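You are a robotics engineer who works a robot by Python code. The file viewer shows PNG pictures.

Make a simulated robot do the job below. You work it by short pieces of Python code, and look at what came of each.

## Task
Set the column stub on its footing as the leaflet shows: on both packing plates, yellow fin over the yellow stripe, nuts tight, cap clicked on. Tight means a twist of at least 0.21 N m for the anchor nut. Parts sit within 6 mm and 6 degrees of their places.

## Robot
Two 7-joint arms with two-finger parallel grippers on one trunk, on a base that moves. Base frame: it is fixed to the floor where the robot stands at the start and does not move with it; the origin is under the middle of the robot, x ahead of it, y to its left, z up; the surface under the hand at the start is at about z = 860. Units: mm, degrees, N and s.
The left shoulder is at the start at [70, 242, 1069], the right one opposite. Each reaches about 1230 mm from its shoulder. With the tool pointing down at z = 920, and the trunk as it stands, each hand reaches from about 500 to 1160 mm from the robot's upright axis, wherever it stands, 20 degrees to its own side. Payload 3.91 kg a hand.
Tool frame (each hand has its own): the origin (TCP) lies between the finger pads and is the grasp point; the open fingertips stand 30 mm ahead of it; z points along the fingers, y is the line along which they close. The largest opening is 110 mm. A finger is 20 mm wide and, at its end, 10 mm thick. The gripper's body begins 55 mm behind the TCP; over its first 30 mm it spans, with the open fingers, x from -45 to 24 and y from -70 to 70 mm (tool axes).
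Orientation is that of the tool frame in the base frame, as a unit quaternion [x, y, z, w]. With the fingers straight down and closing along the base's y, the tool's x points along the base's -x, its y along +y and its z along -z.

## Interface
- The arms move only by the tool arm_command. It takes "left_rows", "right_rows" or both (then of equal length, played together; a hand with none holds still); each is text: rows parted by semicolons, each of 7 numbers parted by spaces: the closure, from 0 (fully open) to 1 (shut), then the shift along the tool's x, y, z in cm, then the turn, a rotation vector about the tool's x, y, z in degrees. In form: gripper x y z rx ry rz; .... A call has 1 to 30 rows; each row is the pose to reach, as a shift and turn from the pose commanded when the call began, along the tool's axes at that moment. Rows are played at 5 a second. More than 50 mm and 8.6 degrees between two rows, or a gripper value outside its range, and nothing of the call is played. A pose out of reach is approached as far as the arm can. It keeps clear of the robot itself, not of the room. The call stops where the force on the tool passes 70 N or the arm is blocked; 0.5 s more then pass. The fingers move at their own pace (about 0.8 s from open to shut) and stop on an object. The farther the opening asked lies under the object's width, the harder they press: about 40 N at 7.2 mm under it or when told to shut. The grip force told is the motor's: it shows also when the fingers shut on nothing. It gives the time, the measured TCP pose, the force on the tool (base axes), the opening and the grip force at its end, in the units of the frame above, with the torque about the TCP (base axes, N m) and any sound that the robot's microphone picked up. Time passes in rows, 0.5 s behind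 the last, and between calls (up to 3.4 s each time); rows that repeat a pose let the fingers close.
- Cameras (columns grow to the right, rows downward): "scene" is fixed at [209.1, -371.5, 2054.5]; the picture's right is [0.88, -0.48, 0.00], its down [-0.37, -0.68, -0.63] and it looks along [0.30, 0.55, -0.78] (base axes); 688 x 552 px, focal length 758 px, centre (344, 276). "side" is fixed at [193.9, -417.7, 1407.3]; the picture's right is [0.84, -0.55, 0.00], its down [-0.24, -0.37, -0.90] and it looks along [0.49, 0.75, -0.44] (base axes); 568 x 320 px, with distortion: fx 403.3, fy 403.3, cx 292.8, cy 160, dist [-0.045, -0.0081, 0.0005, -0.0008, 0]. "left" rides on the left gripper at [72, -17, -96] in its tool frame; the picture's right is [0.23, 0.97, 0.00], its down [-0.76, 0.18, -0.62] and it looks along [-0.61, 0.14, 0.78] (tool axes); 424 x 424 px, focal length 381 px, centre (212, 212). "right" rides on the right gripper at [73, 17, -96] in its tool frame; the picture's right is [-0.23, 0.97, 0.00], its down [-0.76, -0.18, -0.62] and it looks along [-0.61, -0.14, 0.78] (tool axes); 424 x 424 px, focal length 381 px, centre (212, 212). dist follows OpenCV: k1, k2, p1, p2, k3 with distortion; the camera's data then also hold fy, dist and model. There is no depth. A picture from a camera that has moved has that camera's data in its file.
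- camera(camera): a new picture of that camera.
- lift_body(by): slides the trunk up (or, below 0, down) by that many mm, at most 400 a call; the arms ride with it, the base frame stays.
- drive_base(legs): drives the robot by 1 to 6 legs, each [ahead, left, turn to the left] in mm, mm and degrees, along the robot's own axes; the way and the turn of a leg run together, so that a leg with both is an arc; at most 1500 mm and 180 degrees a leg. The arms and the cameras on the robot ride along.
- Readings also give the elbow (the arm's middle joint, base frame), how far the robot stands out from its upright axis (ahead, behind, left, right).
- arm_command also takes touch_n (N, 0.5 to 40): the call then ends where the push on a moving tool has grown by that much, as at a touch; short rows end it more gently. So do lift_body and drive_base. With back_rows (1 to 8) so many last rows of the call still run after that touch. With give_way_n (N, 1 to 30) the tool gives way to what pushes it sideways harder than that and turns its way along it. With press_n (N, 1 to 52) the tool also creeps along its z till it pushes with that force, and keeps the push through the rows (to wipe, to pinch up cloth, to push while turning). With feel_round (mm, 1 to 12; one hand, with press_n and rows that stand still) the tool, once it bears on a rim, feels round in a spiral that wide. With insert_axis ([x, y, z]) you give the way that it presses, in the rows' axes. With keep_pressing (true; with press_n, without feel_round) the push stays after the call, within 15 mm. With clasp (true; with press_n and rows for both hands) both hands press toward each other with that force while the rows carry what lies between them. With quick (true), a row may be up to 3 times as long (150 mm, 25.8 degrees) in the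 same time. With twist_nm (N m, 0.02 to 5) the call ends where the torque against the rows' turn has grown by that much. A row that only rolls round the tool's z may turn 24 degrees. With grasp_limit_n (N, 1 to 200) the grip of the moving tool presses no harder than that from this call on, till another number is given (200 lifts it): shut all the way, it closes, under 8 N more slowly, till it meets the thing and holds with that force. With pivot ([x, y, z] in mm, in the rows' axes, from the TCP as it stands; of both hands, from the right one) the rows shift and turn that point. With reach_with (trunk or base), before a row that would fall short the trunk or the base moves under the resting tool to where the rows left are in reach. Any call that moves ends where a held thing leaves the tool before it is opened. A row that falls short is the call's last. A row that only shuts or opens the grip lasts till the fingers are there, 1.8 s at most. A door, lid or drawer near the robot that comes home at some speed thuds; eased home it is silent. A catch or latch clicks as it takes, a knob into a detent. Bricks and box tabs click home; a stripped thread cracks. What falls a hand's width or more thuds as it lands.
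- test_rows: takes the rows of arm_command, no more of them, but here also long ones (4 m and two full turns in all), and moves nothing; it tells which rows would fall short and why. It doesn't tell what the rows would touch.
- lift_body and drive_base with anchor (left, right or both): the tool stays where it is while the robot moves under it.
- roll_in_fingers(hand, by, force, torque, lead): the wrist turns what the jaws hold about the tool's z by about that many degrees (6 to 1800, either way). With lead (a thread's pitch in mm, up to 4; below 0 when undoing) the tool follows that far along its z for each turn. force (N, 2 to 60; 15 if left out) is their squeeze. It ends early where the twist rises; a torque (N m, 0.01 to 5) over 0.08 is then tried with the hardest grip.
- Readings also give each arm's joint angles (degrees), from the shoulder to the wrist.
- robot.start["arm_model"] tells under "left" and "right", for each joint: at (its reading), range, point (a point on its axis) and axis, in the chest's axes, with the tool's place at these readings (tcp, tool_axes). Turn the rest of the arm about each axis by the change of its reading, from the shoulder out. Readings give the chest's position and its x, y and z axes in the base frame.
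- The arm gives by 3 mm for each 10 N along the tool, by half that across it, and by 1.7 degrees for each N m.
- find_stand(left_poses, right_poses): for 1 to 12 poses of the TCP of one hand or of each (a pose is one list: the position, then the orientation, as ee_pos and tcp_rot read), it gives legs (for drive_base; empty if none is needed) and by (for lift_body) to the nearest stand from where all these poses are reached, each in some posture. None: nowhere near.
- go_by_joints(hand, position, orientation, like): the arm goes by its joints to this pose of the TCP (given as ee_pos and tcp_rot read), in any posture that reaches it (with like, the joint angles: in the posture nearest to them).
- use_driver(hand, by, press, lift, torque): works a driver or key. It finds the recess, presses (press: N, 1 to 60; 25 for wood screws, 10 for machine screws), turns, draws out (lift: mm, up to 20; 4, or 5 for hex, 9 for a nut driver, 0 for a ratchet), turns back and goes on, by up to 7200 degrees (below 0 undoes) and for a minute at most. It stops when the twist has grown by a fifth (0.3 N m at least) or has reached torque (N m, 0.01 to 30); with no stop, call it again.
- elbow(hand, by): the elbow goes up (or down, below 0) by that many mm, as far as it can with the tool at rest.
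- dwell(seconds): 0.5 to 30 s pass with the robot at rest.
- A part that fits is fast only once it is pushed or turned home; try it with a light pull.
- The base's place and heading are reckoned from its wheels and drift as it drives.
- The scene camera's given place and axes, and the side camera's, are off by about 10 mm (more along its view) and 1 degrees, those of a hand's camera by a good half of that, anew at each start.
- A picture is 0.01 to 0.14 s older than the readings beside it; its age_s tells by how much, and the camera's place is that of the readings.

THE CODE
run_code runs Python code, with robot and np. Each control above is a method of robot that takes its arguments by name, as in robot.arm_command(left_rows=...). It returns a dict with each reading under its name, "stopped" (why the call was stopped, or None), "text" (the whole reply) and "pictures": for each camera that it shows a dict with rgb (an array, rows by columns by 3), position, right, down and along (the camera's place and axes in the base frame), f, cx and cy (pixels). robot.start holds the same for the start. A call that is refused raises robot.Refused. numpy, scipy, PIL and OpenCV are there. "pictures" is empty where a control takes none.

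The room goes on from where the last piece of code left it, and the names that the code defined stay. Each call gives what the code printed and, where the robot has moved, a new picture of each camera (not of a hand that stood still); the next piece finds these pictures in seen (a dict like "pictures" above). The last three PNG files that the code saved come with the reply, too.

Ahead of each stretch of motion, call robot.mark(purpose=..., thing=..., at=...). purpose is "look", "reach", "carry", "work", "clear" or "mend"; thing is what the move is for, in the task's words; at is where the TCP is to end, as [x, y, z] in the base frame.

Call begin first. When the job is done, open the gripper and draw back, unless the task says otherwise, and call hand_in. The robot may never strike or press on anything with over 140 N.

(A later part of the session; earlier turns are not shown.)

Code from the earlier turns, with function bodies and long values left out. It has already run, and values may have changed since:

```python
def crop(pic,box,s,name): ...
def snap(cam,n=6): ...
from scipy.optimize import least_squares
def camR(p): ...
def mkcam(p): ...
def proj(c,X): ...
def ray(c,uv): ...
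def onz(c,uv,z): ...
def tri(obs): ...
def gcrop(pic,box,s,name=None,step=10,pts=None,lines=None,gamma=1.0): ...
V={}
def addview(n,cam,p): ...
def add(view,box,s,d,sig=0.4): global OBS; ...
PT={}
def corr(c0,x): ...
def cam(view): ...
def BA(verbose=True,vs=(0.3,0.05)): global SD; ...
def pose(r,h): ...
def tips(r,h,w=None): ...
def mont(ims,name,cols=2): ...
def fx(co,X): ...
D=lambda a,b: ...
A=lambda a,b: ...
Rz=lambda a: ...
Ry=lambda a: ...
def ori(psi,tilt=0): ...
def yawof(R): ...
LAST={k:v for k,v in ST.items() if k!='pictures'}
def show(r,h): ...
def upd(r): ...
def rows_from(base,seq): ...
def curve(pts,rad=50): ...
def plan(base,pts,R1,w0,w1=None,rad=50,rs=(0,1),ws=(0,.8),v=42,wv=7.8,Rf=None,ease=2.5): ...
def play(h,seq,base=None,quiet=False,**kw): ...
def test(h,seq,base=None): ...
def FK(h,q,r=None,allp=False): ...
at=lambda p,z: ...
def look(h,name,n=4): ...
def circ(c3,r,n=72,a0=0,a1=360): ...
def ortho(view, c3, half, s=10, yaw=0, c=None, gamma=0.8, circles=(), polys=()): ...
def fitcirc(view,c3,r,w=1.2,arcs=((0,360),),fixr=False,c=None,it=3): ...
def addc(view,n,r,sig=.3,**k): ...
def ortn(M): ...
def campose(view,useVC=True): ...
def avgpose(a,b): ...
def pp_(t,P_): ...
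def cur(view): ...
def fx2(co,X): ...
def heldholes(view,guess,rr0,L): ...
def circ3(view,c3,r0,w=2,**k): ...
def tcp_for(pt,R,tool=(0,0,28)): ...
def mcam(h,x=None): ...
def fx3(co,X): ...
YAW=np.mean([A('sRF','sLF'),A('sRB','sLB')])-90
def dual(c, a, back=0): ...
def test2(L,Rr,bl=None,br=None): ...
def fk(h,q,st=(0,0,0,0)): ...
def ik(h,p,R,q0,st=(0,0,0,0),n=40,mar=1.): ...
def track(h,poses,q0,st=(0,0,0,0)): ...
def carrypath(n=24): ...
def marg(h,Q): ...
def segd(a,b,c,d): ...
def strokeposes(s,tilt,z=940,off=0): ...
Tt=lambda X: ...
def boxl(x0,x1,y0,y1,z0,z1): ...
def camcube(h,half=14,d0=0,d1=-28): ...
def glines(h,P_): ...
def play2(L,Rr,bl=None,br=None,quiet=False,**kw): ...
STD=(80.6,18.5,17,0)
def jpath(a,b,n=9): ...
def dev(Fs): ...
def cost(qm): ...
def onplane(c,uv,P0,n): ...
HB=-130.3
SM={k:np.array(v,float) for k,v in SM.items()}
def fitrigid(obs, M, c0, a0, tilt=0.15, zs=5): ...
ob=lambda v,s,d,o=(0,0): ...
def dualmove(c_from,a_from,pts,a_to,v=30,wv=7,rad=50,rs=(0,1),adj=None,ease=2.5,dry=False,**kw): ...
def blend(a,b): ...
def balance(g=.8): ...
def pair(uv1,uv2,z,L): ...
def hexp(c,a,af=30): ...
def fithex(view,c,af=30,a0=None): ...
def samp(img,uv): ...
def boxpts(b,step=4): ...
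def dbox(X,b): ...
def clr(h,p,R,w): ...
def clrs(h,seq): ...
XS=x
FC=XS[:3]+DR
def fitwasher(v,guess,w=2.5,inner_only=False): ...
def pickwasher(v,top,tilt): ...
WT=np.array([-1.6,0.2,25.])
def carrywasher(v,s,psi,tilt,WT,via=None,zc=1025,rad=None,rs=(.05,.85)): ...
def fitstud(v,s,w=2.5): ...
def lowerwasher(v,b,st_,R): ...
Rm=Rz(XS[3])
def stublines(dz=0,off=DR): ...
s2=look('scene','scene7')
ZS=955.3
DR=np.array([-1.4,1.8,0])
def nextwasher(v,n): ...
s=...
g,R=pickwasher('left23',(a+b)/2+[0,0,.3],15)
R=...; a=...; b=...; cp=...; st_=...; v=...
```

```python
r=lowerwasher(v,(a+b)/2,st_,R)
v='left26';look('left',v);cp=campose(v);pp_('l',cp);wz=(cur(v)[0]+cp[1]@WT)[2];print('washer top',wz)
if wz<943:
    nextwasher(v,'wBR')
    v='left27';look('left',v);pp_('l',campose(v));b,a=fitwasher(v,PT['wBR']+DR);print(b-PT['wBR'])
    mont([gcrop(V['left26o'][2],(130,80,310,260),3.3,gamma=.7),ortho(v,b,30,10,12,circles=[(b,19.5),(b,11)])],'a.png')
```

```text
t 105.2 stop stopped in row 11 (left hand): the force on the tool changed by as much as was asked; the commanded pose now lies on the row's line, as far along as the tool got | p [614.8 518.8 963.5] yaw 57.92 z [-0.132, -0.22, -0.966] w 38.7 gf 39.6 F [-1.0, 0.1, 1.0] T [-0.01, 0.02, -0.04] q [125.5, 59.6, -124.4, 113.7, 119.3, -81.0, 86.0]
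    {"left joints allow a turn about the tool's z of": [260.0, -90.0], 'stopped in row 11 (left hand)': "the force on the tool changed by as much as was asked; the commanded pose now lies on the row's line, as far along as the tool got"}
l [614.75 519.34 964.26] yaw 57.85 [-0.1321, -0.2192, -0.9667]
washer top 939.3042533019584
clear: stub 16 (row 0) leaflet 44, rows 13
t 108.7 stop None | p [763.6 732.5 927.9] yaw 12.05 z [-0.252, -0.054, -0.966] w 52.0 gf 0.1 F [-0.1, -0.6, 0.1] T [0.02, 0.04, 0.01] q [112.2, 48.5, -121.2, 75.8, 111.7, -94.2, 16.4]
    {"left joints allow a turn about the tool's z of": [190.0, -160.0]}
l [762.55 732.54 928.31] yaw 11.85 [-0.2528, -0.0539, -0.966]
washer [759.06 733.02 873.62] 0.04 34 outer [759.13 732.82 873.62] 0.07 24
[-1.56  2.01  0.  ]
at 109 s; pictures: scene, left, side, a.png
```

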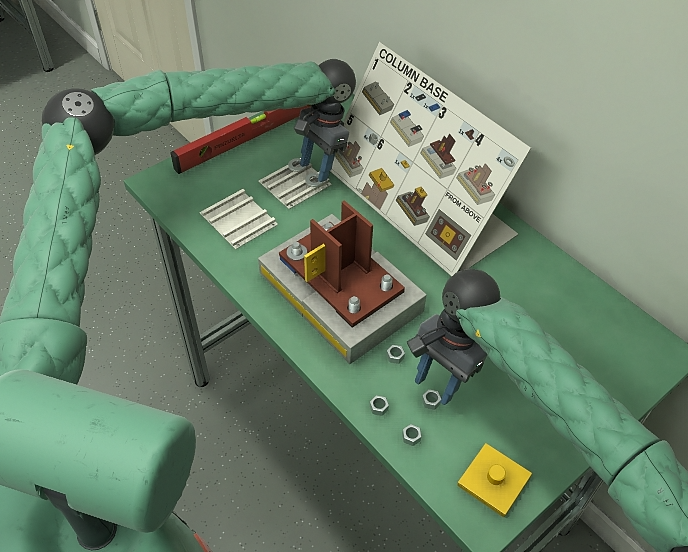

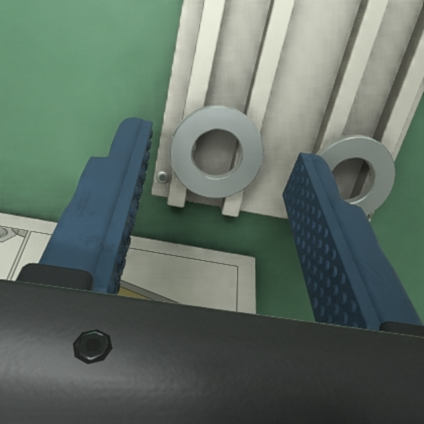

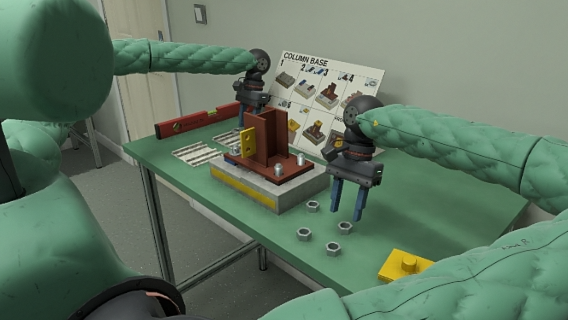

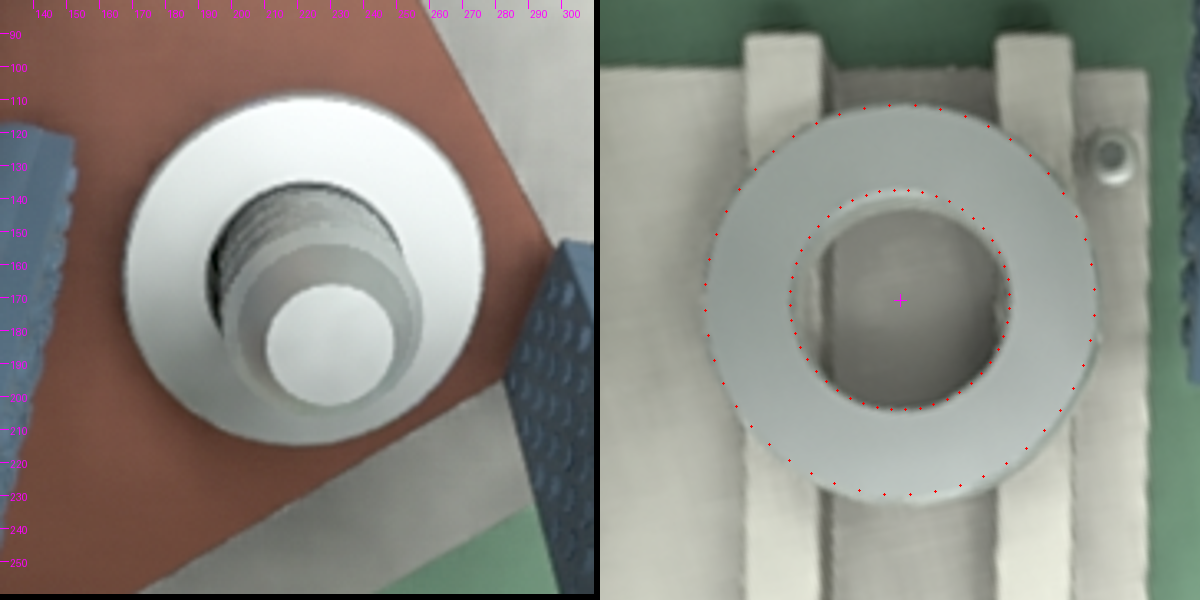

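```python
def dens(seq,k=2):
    out=[]
    for (p,R,w),(p2,R2,w2) in zip(seq[:-1],seq[1:]):
        out+=[(p+(p2-p)*f,ortn(R*(1-f)+R2*f),max(w,w2)) for f in np.arange(k)/k]
    return out+[seq[-1]]
def clrs(h,seq):
    ds=dens(seq); c=np.array([clr(h,*s) for s in ds]); Q,E=track(h,seq,LAST[h+'_joint angles'],STD)
    o='left' if h=='right' else 'right'; Fo=fk(o,LAST[o+'_joint angles'],STD); fa=1e9;oo=1e9
    for q in Q:
        F=fk(h,q,STD); X=F[2][3]+(F[2][5]-F[2][3])*np.linspace(0,1,30)[:,None]
        fa=min(fa,dbox((X-FC)@Rz(YAW),(-40,40,-40,40,-130,0))-55); oo=min(oo,segd(F[2][3],F[2][5],Fo[2][3],Fo[2][5]),segd(F[0],F[2][5],Fo[0],Fo[2][5]))
    print('clear: stub %.0f (row %.1f) leaflet %.0f forearm %.0f other arm %.0f, rows %d, ik %.1f %s'%(c[:,0].min(),c[:,0].argmin()/2,c[:,1].min(),fa,oo,len(seq),E.max(),marg(h,Q))); return min(c.min(),fa) if E.max()<2 else -1
g,R=pickwasher('left27',(a+b)/2+[0,0,.3],15)
look('left','left28');cp=campose('left28');pp_('l',cp);print(g)
def carry(h,v,tg,R,pts,rad,thing,rs=(.05,.8),w=40,dz=28):
    base=cur(v); seq=plan(base,pts+[tg],R,0,rad=rad,rs=rs,v=40)
    if clrs(h,[(a,b,w) for a,b,_ in seq])<9: return False
    robot.mark(purpose='carry',thing=thing,at=(tg-[0,0,dz]).tolist())
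    r=play(h,seq,base); print(tg); return r['stopped'] is None
R=ori(-28,15); tg=tcp_for(at(PT['sRB']+DR,ZS+12),R,WT)
if 37<LAST['left_gripper_width']<41 and carry('left','left28',tg,R,[at(g,1020),np.array([765,520,1130.]),at(tg+[8,-10,0],1130),tg+[0,0,40]],[70,80,45,20],'washer'):
    v='left29';look('left',v);cp=campose(v);pp_('l',cp)
    b,a=fitwasher(v,cp[0]+cp[1]@WT,w=2); st_=fitstud(v,'sRB',3); print(st_-b)
    mont([ortho(v,b,30,10,47,circles=[(b,19.5),(b,11)]),ortho(v,st_,30,10,47,circles=[(st_,6)])],'a.png')
```

```text
t 111.0 stop None | p [766.5 734.3 896.6] yaw 12.05 z [-0.252, -0.054, -0.966] w 38.9 gf 39.3 F [0.4, 0.4, 1.1] T [0.0, -0.03, -0.04] q [110.4, 48.2, -121.8, 75.4, 111.3, -92.0, 16.0]
    {'left_mean force': [-0.25, 0.22, 0.17], 'right_mean force': [0.04, -0.19, -0.32], "left joints allow a turn about the tool's z of": [190.0, -160.0]}
l [764.26 734.88 897.23] yaw 11.99 [-0.2529, -0.0533, -0.966]
[764.09 733.97 898.41]
clear: stub 17 (row 17.0) leaflet 32 forearm 75 other arm 180, rows 19, ik 0.0 10@j6
t 115.4 stop None | p [726.7 361.1 991.2] yaw -27.79 z [-0.233, 0.123, -0.965] w 38.9 gf 39.9 F [-0.2, -0.4, -0.4] T [0.01, -0.02, -0.02] q [118.0, 34.7, -113.9, 104.2, 114.8, -92.5, 17.2]
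    {"left joints allow a turn about the tool's z of": [190.0, -170.0]}
[727.31 361.02 991.86]
l [725.26 363.2  992.44] yaw -27.75 [-0.2343, 0.1219, -0.9645]
washer [719.64 366.5  967.91] 0.08 35 outer [720.07 366.41 967.91] 0.15 24
stud [722.88 364.98 955.3 ] [-1.58  3.27 -0.01] 6.07 0.03 72
[  3.23  -1.53 -12.61]
at 115 s; pictures: scene, left, side, a.png
```

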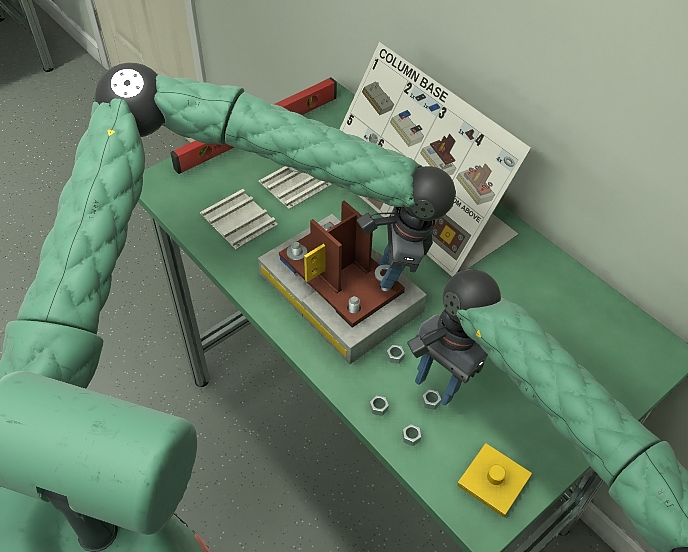

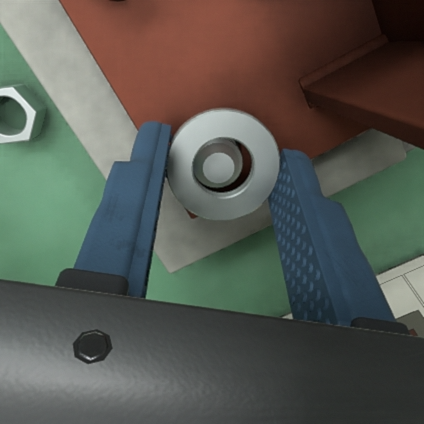

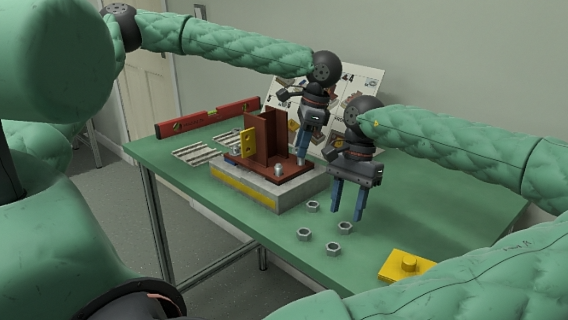

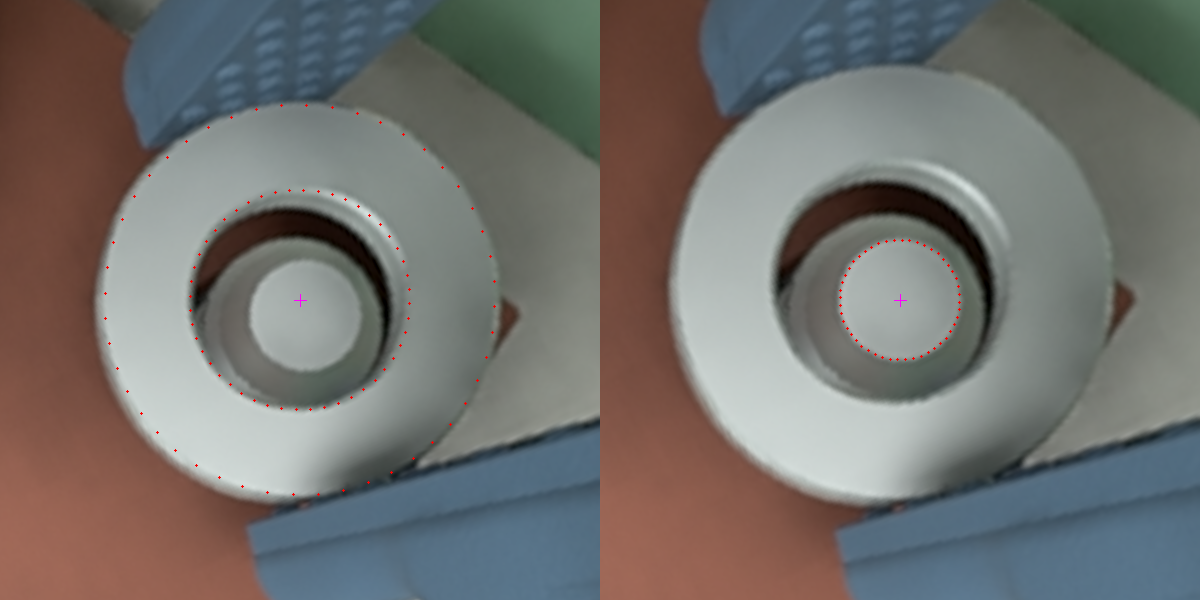

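```python
m=(a+b)/2
r=lowerwasher(v,m,m+(st_-m)*.85,R)
v='left30';look('left',v);cp=campose(v);pp_('l',cp);wz=(cur(v)[0]+cp[1]@WT)[2];print('washer top',wz)
def leave(h,v,pts,R,w0,w1,rad,thing0,thing1,g,rs=(.2,.9),up=.7,opened=False):
    base=cur(v); b2=(base[0]+[0,0,0 if opened else up],base[1])
    seq=plan(b2,pts,R,w0,w1,rad=rad,rs=rs,ws=(.3,.8),v=40)
    if clrs(h,seq)<8: return False
    robot.mark(purpose='clear',thing=thing0,at=np.asarray(pts[0]).tolist())
    if not opened: play(h,[(*b2,w0)],base,quiet=True); look(h,v+'o',2)
    robot.mark(purpose='reach',thing=thing1,at=np.asarray(g).tolist())
    return play(h,seq,b2)['stopped'] is None
if wz<943:
    R=ori(YAW,15); g=tcp_for(PT['wBL']+DR-[0,0,2.3],R,(-2,0,27.2)); p0=cur(v)[0]
    if leave('left',v,[p0+[0,0,60],at(p0+[8,-10,0],1130),np.array([755,530,1130.]),at(g,1020),g+[0,0,30]],R,52,52,[20,45,80,60],'washer','washer',g):
        v='left31';look('left',v);pp_('l',campose(v));b,a=fitwasher(v,PT['wBL']+DR);print(b-PT['wBL'])
        mont([gcrop(V['left30o'][2],(130,80,310,260),3.3,gamma=.7),ortho(v,b,30,10,12,circles=[(b,19.5),(b,11)])],'a.png')
```

```text
t 118.1 stop stopped in row 11 (left hand): the force on the tool changed by as much as was asked; the commanded pose now lies on the row's line, as far along as the tool got | p [729.8 359.  963.5] yaw -28.36 z [-0.225, 0.122, -0.967] w 38.9 gf 40.1 F [0.5, 0.3, 1.6] T [0.05, -0.06, 0.0] q [116.2, 34.5, -114.6, 104.6, 112.9, -90.4, 17.4]
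    {"left joints allow a turn about the tool's z of": [190.0, -170.0], 'stopped in row 11 (left hand)': "the force on the tool changed by as much as was asked; the commanded pose now lies on the row's line, as far along as the tool got"}
l [728.44 360.   963.05] yaw -28.23 [-0.2252, 0.1221, -0.9666]
washer top 938.6999271230582
clear: stub 19 (row 0.0) leaflet 47 forearm 58 other arm 176, rows 20, ik 0.0 10@j6
t 124.4 stop None | p [751.  795.5 927.4] yaw 11.57 z [-0.25, -0.051, -0.967] w 51.4 gf 0.0 F [0.8, -0.2, 0.8] T [0.02, 0.03, 0.03] q [112.0, 49.9, -122.1, 70.6, 110.5, -95.1, 9.7]
    {"left joints allow a turn about the tool's z of": [180.0, -160.0]}
l [752.49 795.54 927.35] yaw 11.62 [-0.25, -0.0523, -0.9668]
washer [747.74 793.22 873.63] 0.08 34 outer [747.67 793.02 873.63] 0.08 24
[-0.09  1.53  0.  ]
at 124 s; pictures: scene, left, side, a.png
```

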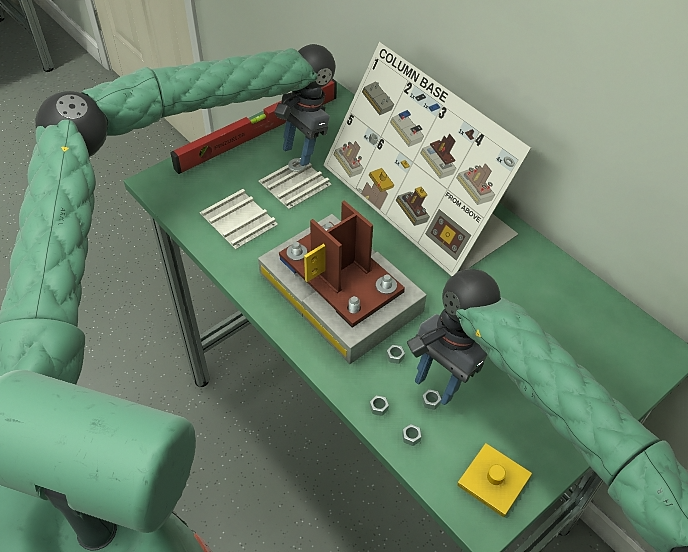

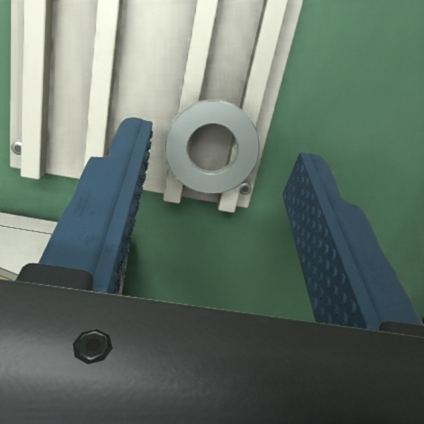

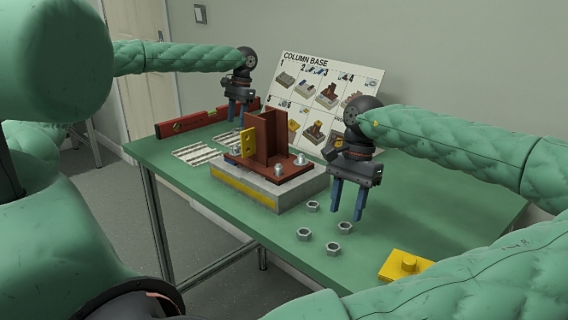

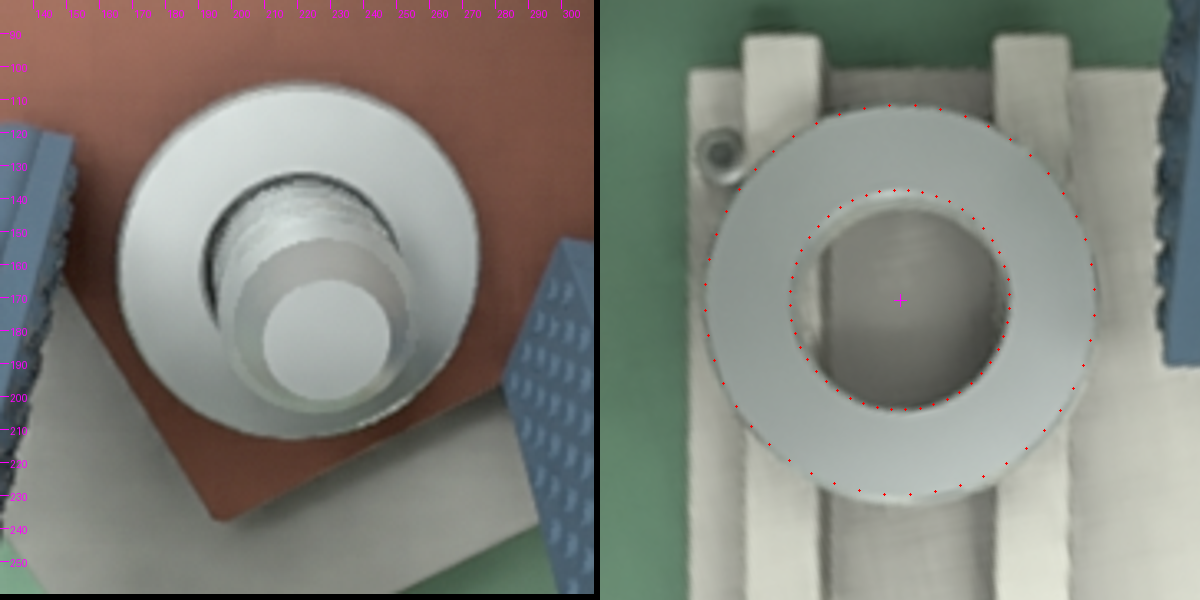

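```python
g,R=pickwasher('left31',(a+b)/2+[0,0,.3],15)
look('left','left32');cp=campose('left32');pp_('l',cp);print(g)
R=ori(-35,15); tg=tcp_for(at(PT['sRF']+DR+[1,0,0],ZS+12),R,WT)
if 37<LAST['left_gripper_width']<41 and carry('left','left32',tg,R,[at(g,1020),np.array([670,545,1130.]),at(tg+[3,-10,0],1130),tg+[0,0,40]],[70,80,45,20],'washer'):
    v='left33';look('left',v);cp=campose(v);pp_('l',cp)
    b,a=fitwasher(v,cp[0]+cp[1]@WT,w=2); st_=fitstud(v,'sRF',3); print(st_-b)
    mont([ortho(v,b,30,10,47,circles=[(b,19.5),(b,11)]),ortho(v,st_,30,10,47,circles=[(st_,6)])],'a.png')
```

```text
t 126.9 stop None | p [751.8 794.3 898.6] yaw 12.05 z [-0.261, -0.055, -0.964] w 38.7 gf 40.0 F [-0.3, 0.0, -0.4] T [-0.01, -0.02, -0.03] q [109.7, 49.9, -121.5, 70.7, 109.9, -93.9, 10.4]
    {'left_mean force': [0.01, 0.0, 0.04], 'right_mean force': [0.21, 0.1, 0.31], "left joints allow a turn about the tool's z of": [180.0, -160.0]}
l [752.34 793.99 899.47] yaw 12.02 [-0.2589, -0.0536, -0.9644]
[752.7  794.17 898.42]
clear: stub 18 (row 19.0) leaflet 36 forearm 76 other arm 169, rows 21, ik 0.1 8@j6
t 132.1 stop None | p [648.9 342.6 991. ] yaw -35.10 z [-0.209, 0.149, -0.967] w 38.7 gf 40.3 F [-0.1, -0.6, -1.4] T [-0.01, 0.0, 0.03] q [120.4, 38.6, -113.4, 115.8, 113.8, -91.3, 17.6]
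    {"left joints allow a turn about the tool's z of": [190.0, -170.0]}
[649.69 344.08 991.86]
l [649.69 344.04 991.78] yaw -35.01 [-0.2085, 0.1484, -0.9667]
washer [645.24 347.51 967.2 ] 0.08 33 outer [645.4  347.35 967.2 ] 0.05 24
stud [645.95 347.61 955.3 ] [-0.23  2.35  0.  ] 6.04 0.03 72
[  0.71   0.1  -11.9 ]
at 132 s; pictures: scene, left, side, a.png
```

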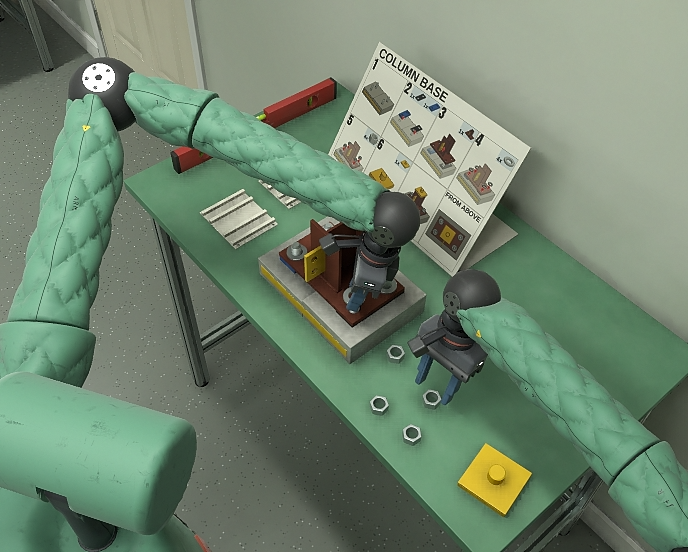

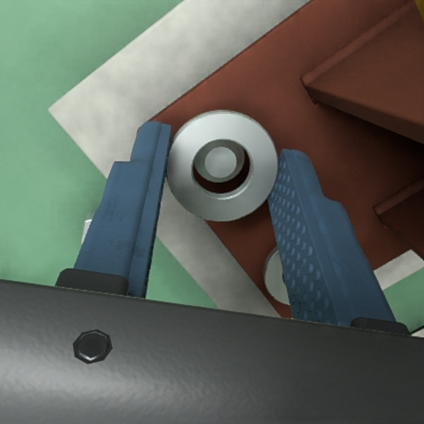

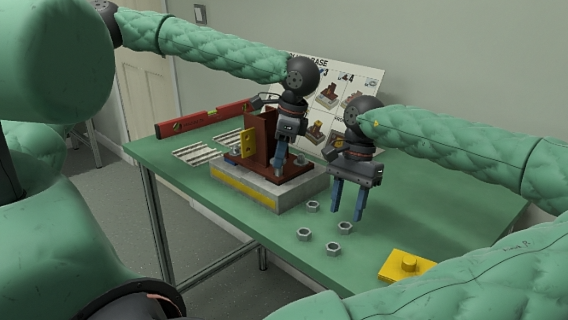

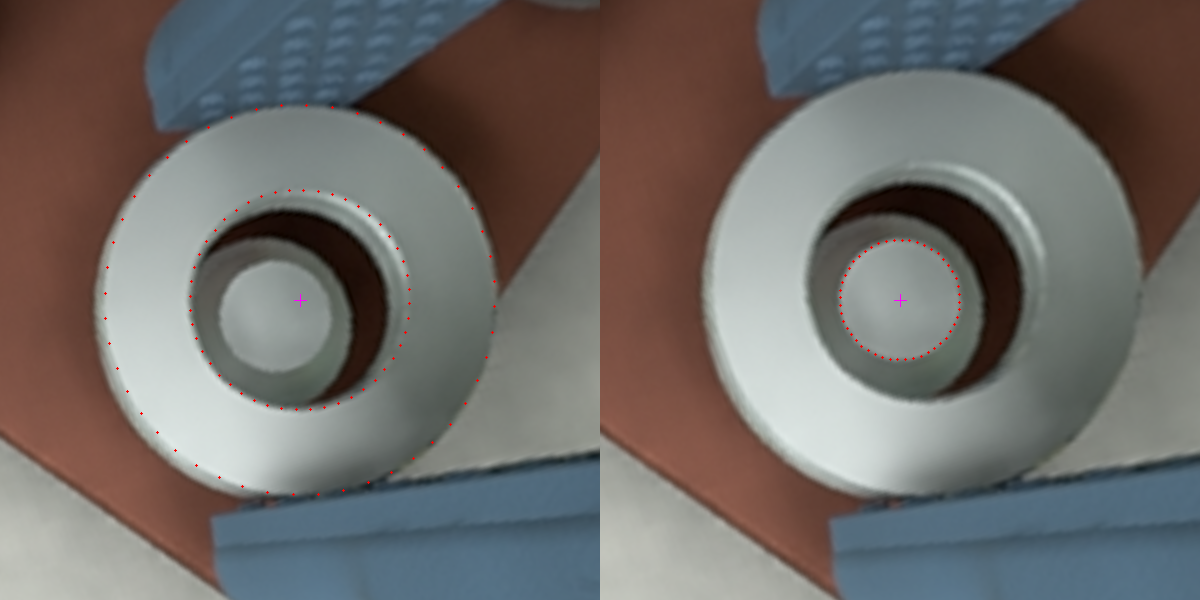

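```python
m=(a+b)/2
r=lowerwasher(v,m,m+(st_-m)*.7,R)
v='left34';look('left',v);cp=campose(v);pp_('l',cp);wz=(cur(v)[0]+cp[1]@WT)[2];print('washer top',wz)
NP=np.array([0,0,25.])
if wz<943:
    R=ori(-40.6,-15); g=tcp_for(PT['n3']+[0,1.3,-7],R,NP); p0=cur(v)[0]
    pts=[p0+[0,0,65],np.array([625,240,1040.]),at(g,980),g+[0,0,35]]
    test('left',plan(cur(v),pts,R,52,46,rad=[25,50,30],rs=(.35,.9)),cur(v))
    if leave('left',v,pts,R,52,46,[25,50,30],'washer','anchor nut',g,rs=(.35,.9)):
        v='left35';look('left',v);pp_('l',campose(v));print(g)
        x,f=fithex(v,PT['n3']+[0,1.3,0],29.2,49);print(x,f,PT['n3'])
        mont([gcrop(V['left34o'][2],(130,80,310,260),3.3,gamma=.7),ortho(v,PT['n3'],30,10,0,polys=[hexp(at(x,PT['n3'][2]),x[2],x[3])])],'a.png')
```

```text
t 134.7 stop stopped in row 10 (left hand): the force on the tool changed by as much as was asked; the commanded pose now lies on the row's line, as far along as the tool got | p [649.1 343.1 963.2] yaw -35.10 z [-0.209, 0.149, -0.967] w 38.7 gf 40.1 F [1.0, 0.5, 1.5] T [-0.07, 0.01, 0.01] q [118.3, 38.7, -114.0, 116.4, 111.7, -89.9, 18.3]
    {"left joints allow a turn about the tool's z of": [190.0, -170.0], 'stopped in row 10 (left hand)': "the force on the tool changed by as much as was asked; the commanded pose now lies on the row's line, as far along as the tool got"}
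l [649.38 344.55 962.82] yaw -34.90 [-0.2099, 0.1481, -0.9664]
washer top 938.4380305161204
every row is in reach
clear: stub 16 (row 0.0) leaflet 221 forearm 58 other arm 104, rows 10, ik 0.1 11@j4
t 137.8 stop None | p [600.  181.9 926. ] yaw -40.46 z [0.198, -0.164, -0.967] w 45.7 gf 0.0 F [-0.4, -0.1, 0.4] T [0.01, 0.01, 0.02] q [114.5, 35.5, -108.9, 132.8, 92.0, -62.1, 38.4]
    {"left joints allow a turn about the tool's z of": [210.0, -130.0]}
l [600.72 183.6  926.31] yaw -40.54 [0.1962, -0.1646, -0.9666]
[600.34 183.27 891.9 ]
[604.25 182.94  51.52  28.99] -11.76668267625524 [605.25 177.76 874.75]
at 138 s; pictures: scene, left, side, a.png
```

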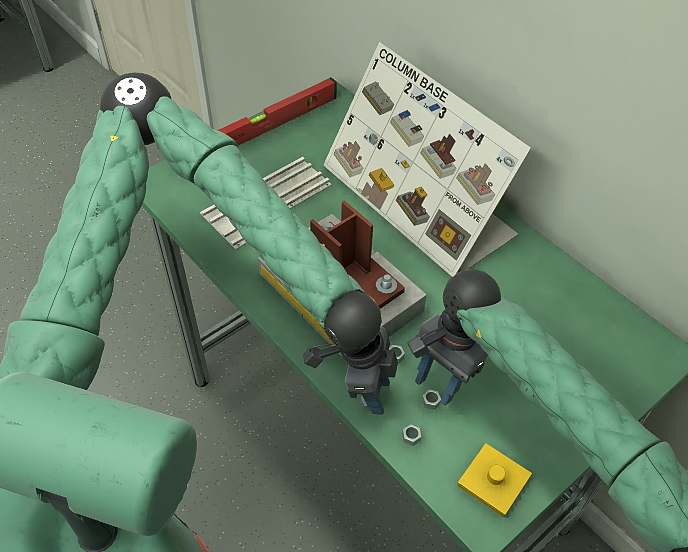

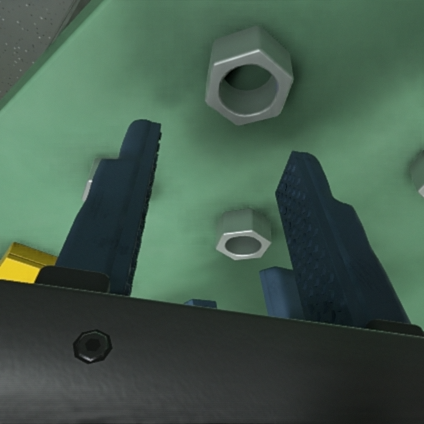

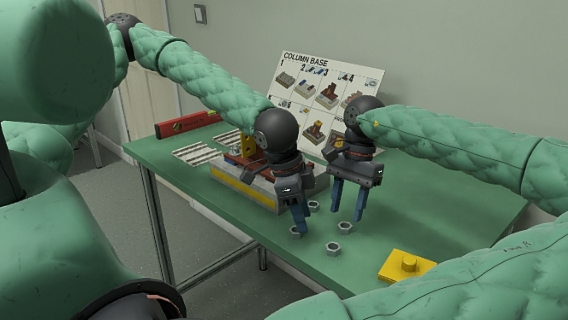

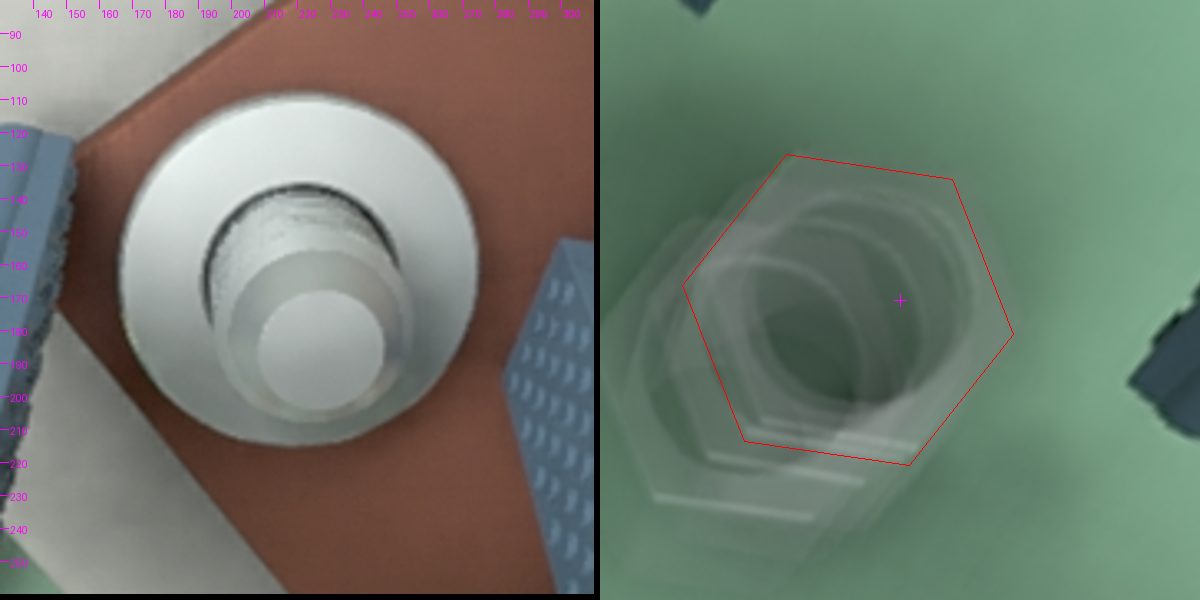

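```python
print(LAST['text'])
v='left35';look('left',v);pp_('l',campose(v));print(g)
def fithex2(view,c,a,af=29.2,w=1.5,edges=range(6),fixaf=False):
    cm=cam(view); img=V[view][2]['rgbf']; x=np.array([c[0],c[1],a,af],float); z=c[2]
    for ww in(w,.8,.6):
        E=[];K=[]
        for k in edges:
            Rk=Rz(x[2]+60*k); t=np.linspace(-ww,ww,31); s=np.linspace(-6,6,9)
            X=at(x,z)+Rk[:,0]*(x[3]/2+t)[None,:,None]+Rk[:,1]*s[:,None,None]
            gr=np.linalg.norm(np.gradient(samp(img,proj(cm,X)),axis=1),axis=2); j=gr.argmax(1); ok=(j>0)&(j<30)
            E+=list(X[np.arange(9),j][ok,:2]);K+=[k]*ok.sum()
        E=np.array(E);K=np.array(K)
        f=lambda y:np.r_[((E-y[:2])*np.stack([np.cos(np.radians(y[2]+60*K)),np.sin(np.radians(y[2]+60*K))],1)).sum(1)-y[3]/2,(y[3]-af)*(10 if fixaf else .01)]
        s_=least_squares(f,x,loss='cauchy',f_scale=.15); x=s_.x
    return x,np.median(abs(s_.fun)),len(E)
x,e,n=fithex2(v,PT['n3']+[0,1.3,0],49.4,w=2.5);print(x,e,n,PT['n3'])
print(fitcirc(v,at(x,PT['n3'][2]),10.6,w=1))
ortho(v,PT['n3'],30,12,0,polys=[hexp(at(x,PT['n3'][2]),x[2],x[3]),hexp(at(x,PT['n3'][2]-16),x[2],x[3])]).save('a.png')
```

```text
time_s: 137.8
left_ee_pos: [600.0, 181.9, 926.0]
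left_tcp_rot: [0.343, 0.93, -0.043, 0.122]
left_force: [-0.4, -0.1, 0.4]
left_wrist_torque: [0.01, 0.01, 0.02]
left_gripper_width: 45.7
left_finger_force: 0.0
left_joint angles: [114.5, 35.5, -108.9, 132.8, 92.0, -62.1, 38.4]
left_elbow: [395.2, 664.8, 1248.8]
right_ee_pos: [697.5, 144.4, 933.8]
right_tcp_rot: [-0.152, 0.979, -0.022, -0.132]
right_force: [0.3, 0.2, -0.3]
right_wrist_torque: [0.01, -0.01, -0.02]
right_gripper_width: 47.0
right_finger_force: 0.1
right_joint angles: [100.3, 36.6, -95.9, 113.9, -67.9, 90.6, -104.0]
right_elbow: [734.4, -340.8, 1141.5]
left joints allow a turn about the tool's z of: [210.0, -130.0]
trunk travel left (down, up): [-513.0, 427.0]
robot x, y, heading: [79.5, 18.8, 17.0]
stands out: [742.0, 270.0, 616.0, 616.0]
chest position: [88.3, 19.3, 1067.3]
chest axes: [[0.9553, 0.2954, -0.0096], [-0.2954, 0.9554, 0.0002], [0.0092, 0.0027, 1.0]]
l [600.92 183.59 926.41] yaw -40.54 [0.1962, -0.1647, -0.9666]
[600.34 183.27 891.9 ]
[606.4  179.96  44.82  28.2 ] 0.14230835753610727 40 [605.25 177.76 874.75]
(array([606.95, 179.46, 874.75]), np.float64(10.374253089071185), np.float64(0.32743339616383693), np.int64(62))
at 138 s; pictures: a.png
```

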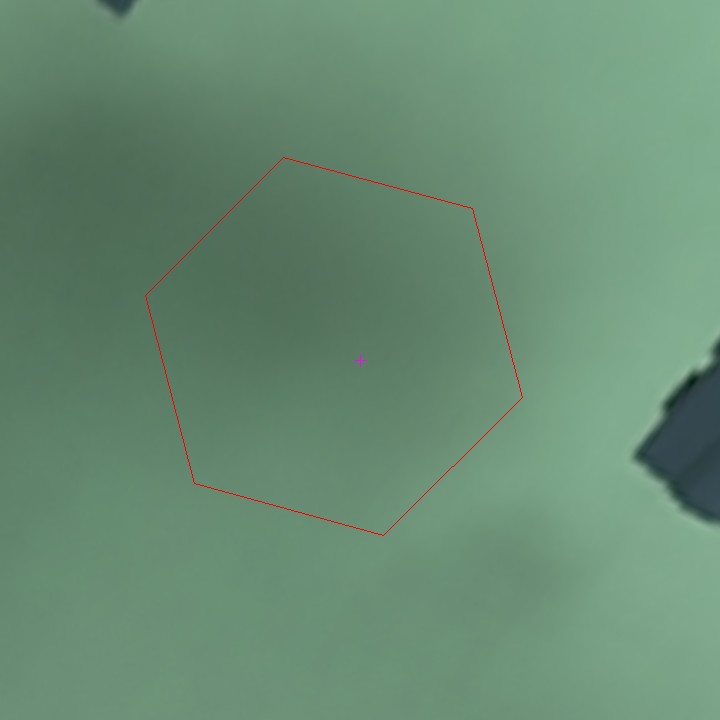

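```python
a=look('left','left35',2);b=look('scene','scene8',2);c=look('side','side8',2);d=look('right','right13',2)
mont([gcrop(a,(0,0,424,340),1.6,step=0),gcrop(d,(0,0,424,340),1.6,step=0),gcrop(b,(280,300,480,460),3.4,step=20),gcrop(c,(230,150,400,286),4,step=20)],'a.png')
```

```text
at 138 s; pictures: a.png
```

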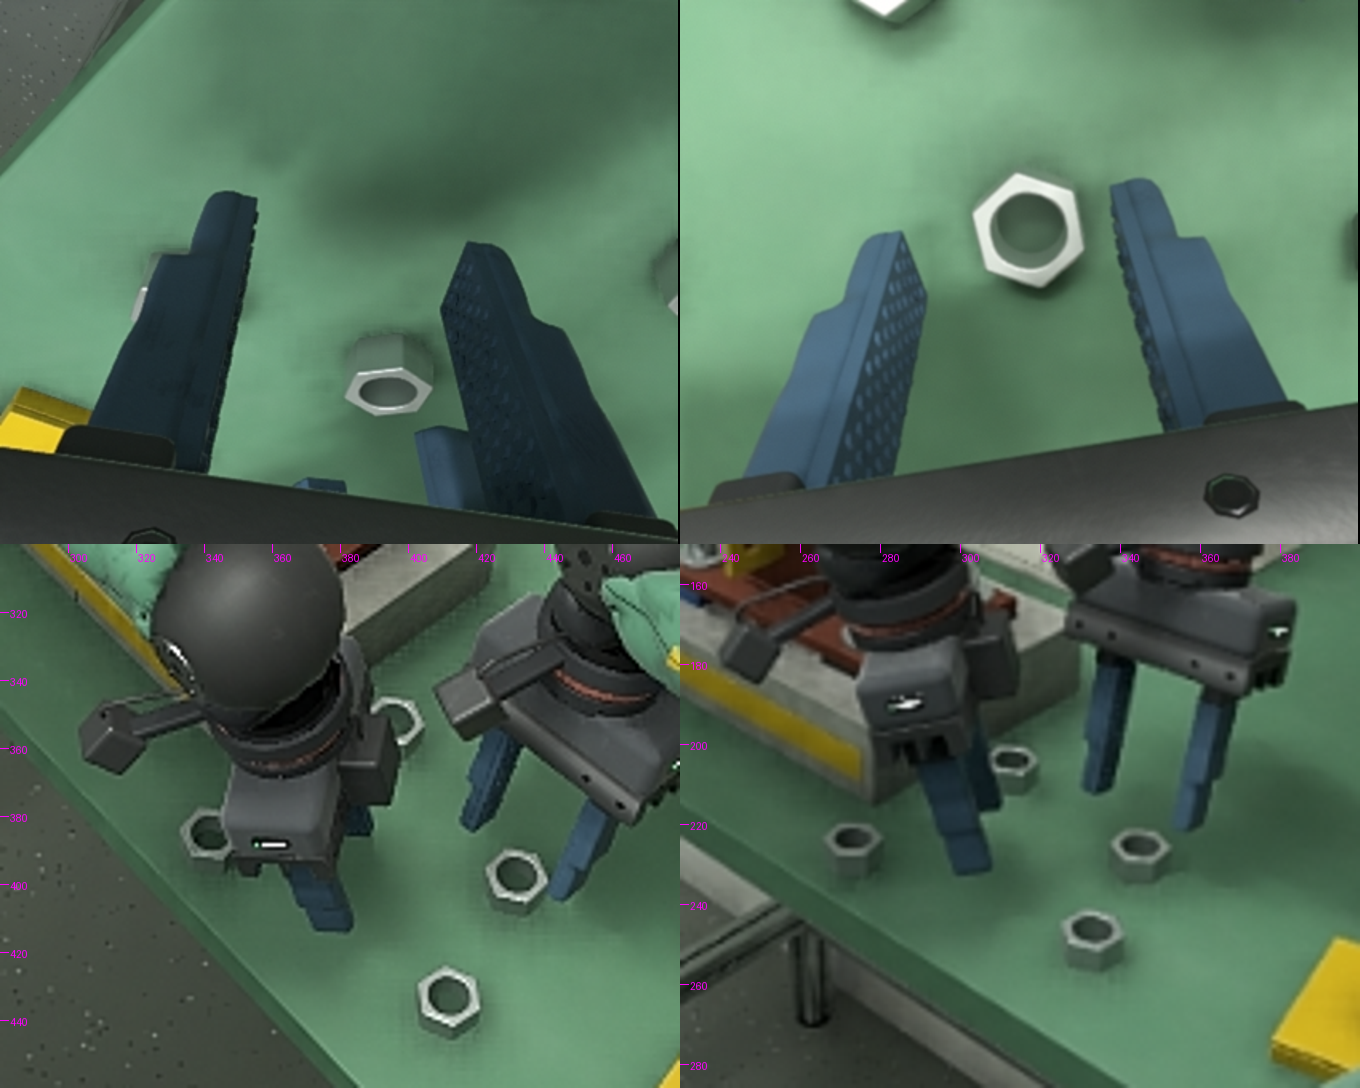

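```python
b=look('scene','scene9',4);c=look('side','side9',4)
print(abs(b['rgbf']-V['scene8'][2]['rgbf'])[370:400,325:350].mean(),abs(b['rgbf']-V['scene8'][2]['rgbf'])[420:450,400:425].mean())
N3=tri([(cam('scene9'),(341.8,384.2)),(cam('side9'),(273.2,223.6))]);print(N3,onz(cam('scene9'),(341.8,384.2),874.7),onz(cam('side9'),(273.2,223.6),874.7))
N3[2]=874.7; ims=[]
for v in('scene9','side9'):
    x,f=fithex(v,N3,29);print(x,x[2]%60,f); ims.append(ortho(v,N3,30,10,0,polys=[hexp(at(x,N3[2]),x[2],x[3])]))
mont(ims,'a.png')
```

```text
0.5352222222222223 0.5163333333333333
[566.17 243.22 872.71] [565.49 242.24 874.7 ] [564.88 240.74 874.7 ]
[564.64 240.34  -6.56  28.88] 53.440292556237225 -21.08848425092766
[564.5  240.33  54.38  30.34] 54.37861043482258 -12.837811517947616
at 138 s; pictures: a.png
```

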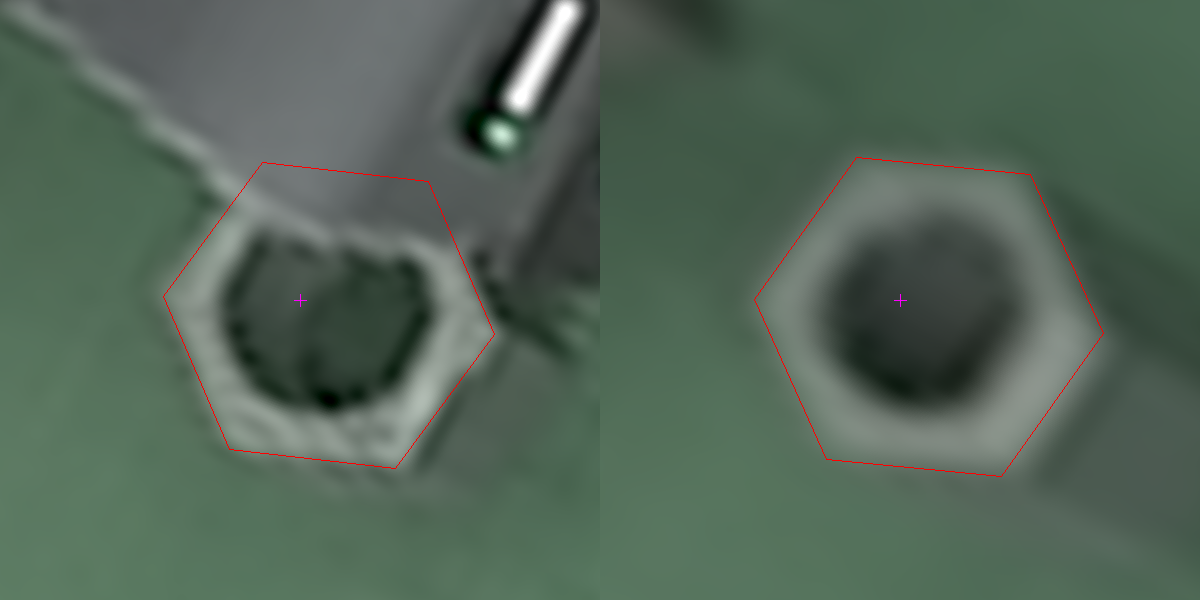

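```python
PT['n3']=np.array([564.8,240.8,874.7]); v='left35'
R=ori(-36,-15); g=tcp_for(PT['n3']+[0,1.5,-7],R,NP); base=cur(v)
robot.mark(purpose='reach',thing='anchor nut',at=g.tolist())
seq=plan(base,[g+[0,0,30]],R,46,44,v=25);clrs('left',seq)
play('left',seq,base)
v='left36';look('left',v);pp_('l',campose(v));print(g)
x,e,n=fithex2(v,PT['n3']+[0,1.5,0],54,w=2.5);print(x,e,n,PT['n3'])
print(fitcirc(v,at(x,PT['n3'][2]),10.6,w=1))
ortho(v,PT['n3'],30,12,0,polys=[hexp(at(x,PT['n3'][2]),x[2],x[3])]).save('a.png')
```

```text
clear: stub 102 (row 5.0) leaflet 301 forearm 99 other arm 107, rows 6, ik 0.0 5@j4
t 139.8 stop None | p [560.6 246.4 923.7] yaw -36.21 z [0.21, -0.154, -0.965] w 45.7 gf 0.0 F [0.4, 0.2, -0.3] T [-0.02, 0.01, -0.01] q [115.9, 45.1, -111.1, 138.5, 90.4, -63.2, 39.0]
    {"left joints allow a turn about the tool's z of": [210.0, -130.0]}
l [559.45 247.1  924.02] yaw -36.24 [0.2108, -0.1554, -0.9651]
[559.57 246.1  891.85]
[566.33 242.17  54.68  29.14] 0.07523472507177154 53 [564.8 240.8 874.7]
(array([566.33, 242.09, 874.7 ]), np.float64(10.792828636732041), np.float64(0.07536429581414605), np.int64(72))
at 140 s; pictures: scene, left, side, a.png
```

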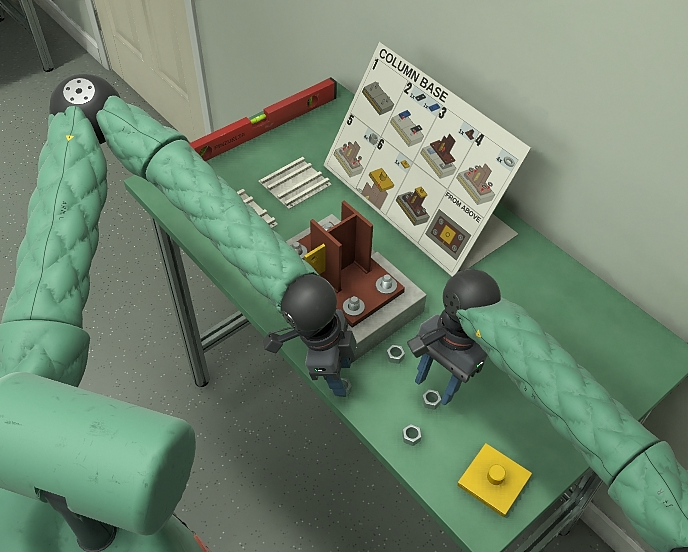

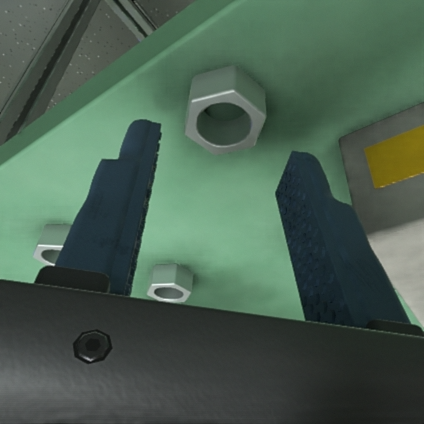

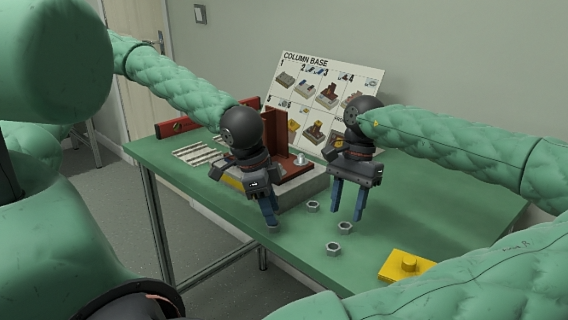

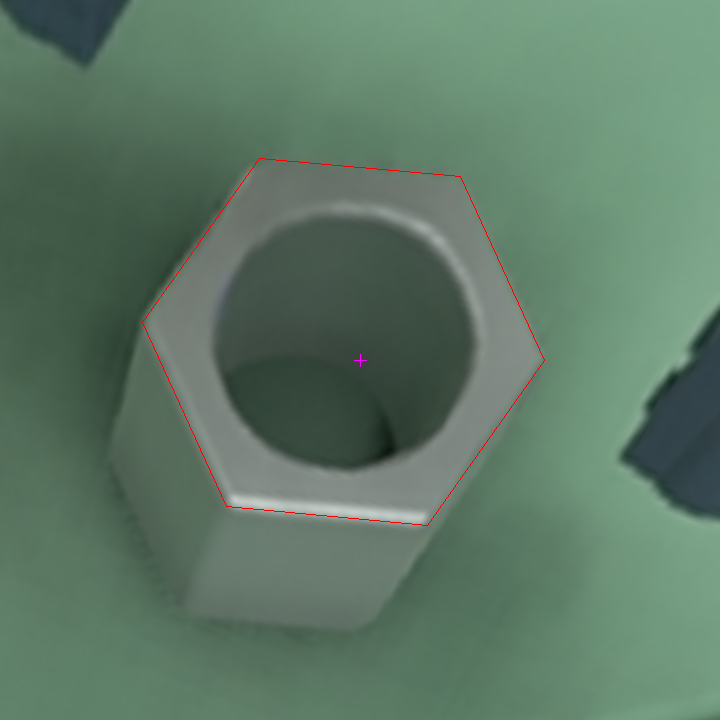

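```python
GD=5.5
def picknut(h,v,top,psi,tilt):
    R=ori(psi,tilt); g=tcp_for(top-[0,0,GD],R,NP); base=campose(v)
    seq=plan(base,[g+[0,0,18],g],R,45,v=16,rad=15)+[(g,R,45),(g,R,0)]
    play(h,seq,base); return g,R
g,R=picknut('left',v,at(x,874.7),x[2]-90,-15)
v='left37';look('left',v);cp=campose(v);pp_('l',cp);print(g)
NT=NP+R.T@np.array([0,0,GD])
x,e,n=fithex2(v,cp[0]+cp[1]@NT,yawof(cp[1])+90,w=2,edges=(1,2,4,5));print(x,e,n)
c3,rr,e,m=fitcirc(v,at(x,(cp[0]+cp[1]@NT)[2]),10.8,w=1);print(c3,rr,e,m,cp[1].T@(c3-cp[0]),NT)
R=ori(-14,-15); tg=tcp_for(at(PT['sLF']+DR,ZS+16+20),R,NT)
if 27<LAST['left_gripper_width']<31 and carry('left',v,tg,R,[at(g+[0,-5,0],1020),np.array([572,340,1125.]),at(tg+[-8,12,0],1125),tg+[0,0,30]],[50,50,45,15],'anchor nut',w=30):
    v='left38';look('left',v);cp=campose(v);pp_('l',cp)
    top=cp[0]+cp[1]@NT
    c3,rr,e,m=fitcirc(v,top,10.8,w=2);print(c3,rr,e,m); st_=fitstud(v,'sLF',3); print(st_-c3)
    mont([ortho(v,c3,30,10,0,circles=[(c3,10.8)]),ortho(v,st_,30,10,0,circles=[(st_,6)])],'a.png')
```

```text
t 142.2 stop None | p [563.  245.4 892.8] yaw -35.26 z [0.206, -0.151, -0.967] w 29.2 gf 39.9 F [0.7, 0.3, -0.1] T [0.04, 0.07, 0.0] q [113.9, 44.1, -113.3, 138.5, 86.3, -61.7, 41.5]
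    {'left_mean force': [-0.07, -0.15, 0.25], 'right_mean force': [-0.35, -0.01, 0.01], "left joints allow a turn about the tool's z of": [210.0, -130.0]}
l [561.52 246.07 891.76] yaw -35.09 [0.2077, -0.1508, -0.9665]
[561.05 245.92 893.35]
[567.26 242.46  55.31  29.34] 0.05104115430059153 35
[567.36 242.14 873.1 ] 10.75301579707762 0.09952422862116084 72 [-2.01  0.22 19.84] [-1.42  0.   19.69]
clear: stub 17 (row 15.0) leaflet 252 forearm 100 other arm 166, rows 17, ik 0.1 5@j4
t 146.0 stop None | p [ 602.1  515.  1010.2] yaw -14.23 z [0.256, -0.06, -0.965] w 29.2 gf 40.3 F [-0.6, 0.5, -1.3] T [-0.04, -0.01, 0.0] q [122.6, 67.8, -111.5, 124.6, 98.1, -76.7, 23.8]
    {"left joints allow a turn about the tool's z of": [190.0, -150.0]}
[ 603.55  515.01 1009.95]
l [ 603.84  513.87 1010.88] yaw -14.16 [0.2556, -0.0595, -0.9649]
[610.78 512.45 992.25] 10.852719016057168 0.10381787489786554 72
stud [606.21 515.74 955.3 ] [-5.03  4.09 -0.01] 6.0 0.22 50
[ -4.58   3.29 -36.95]
at 146 s; pictures: scene, left, side, a.png
```

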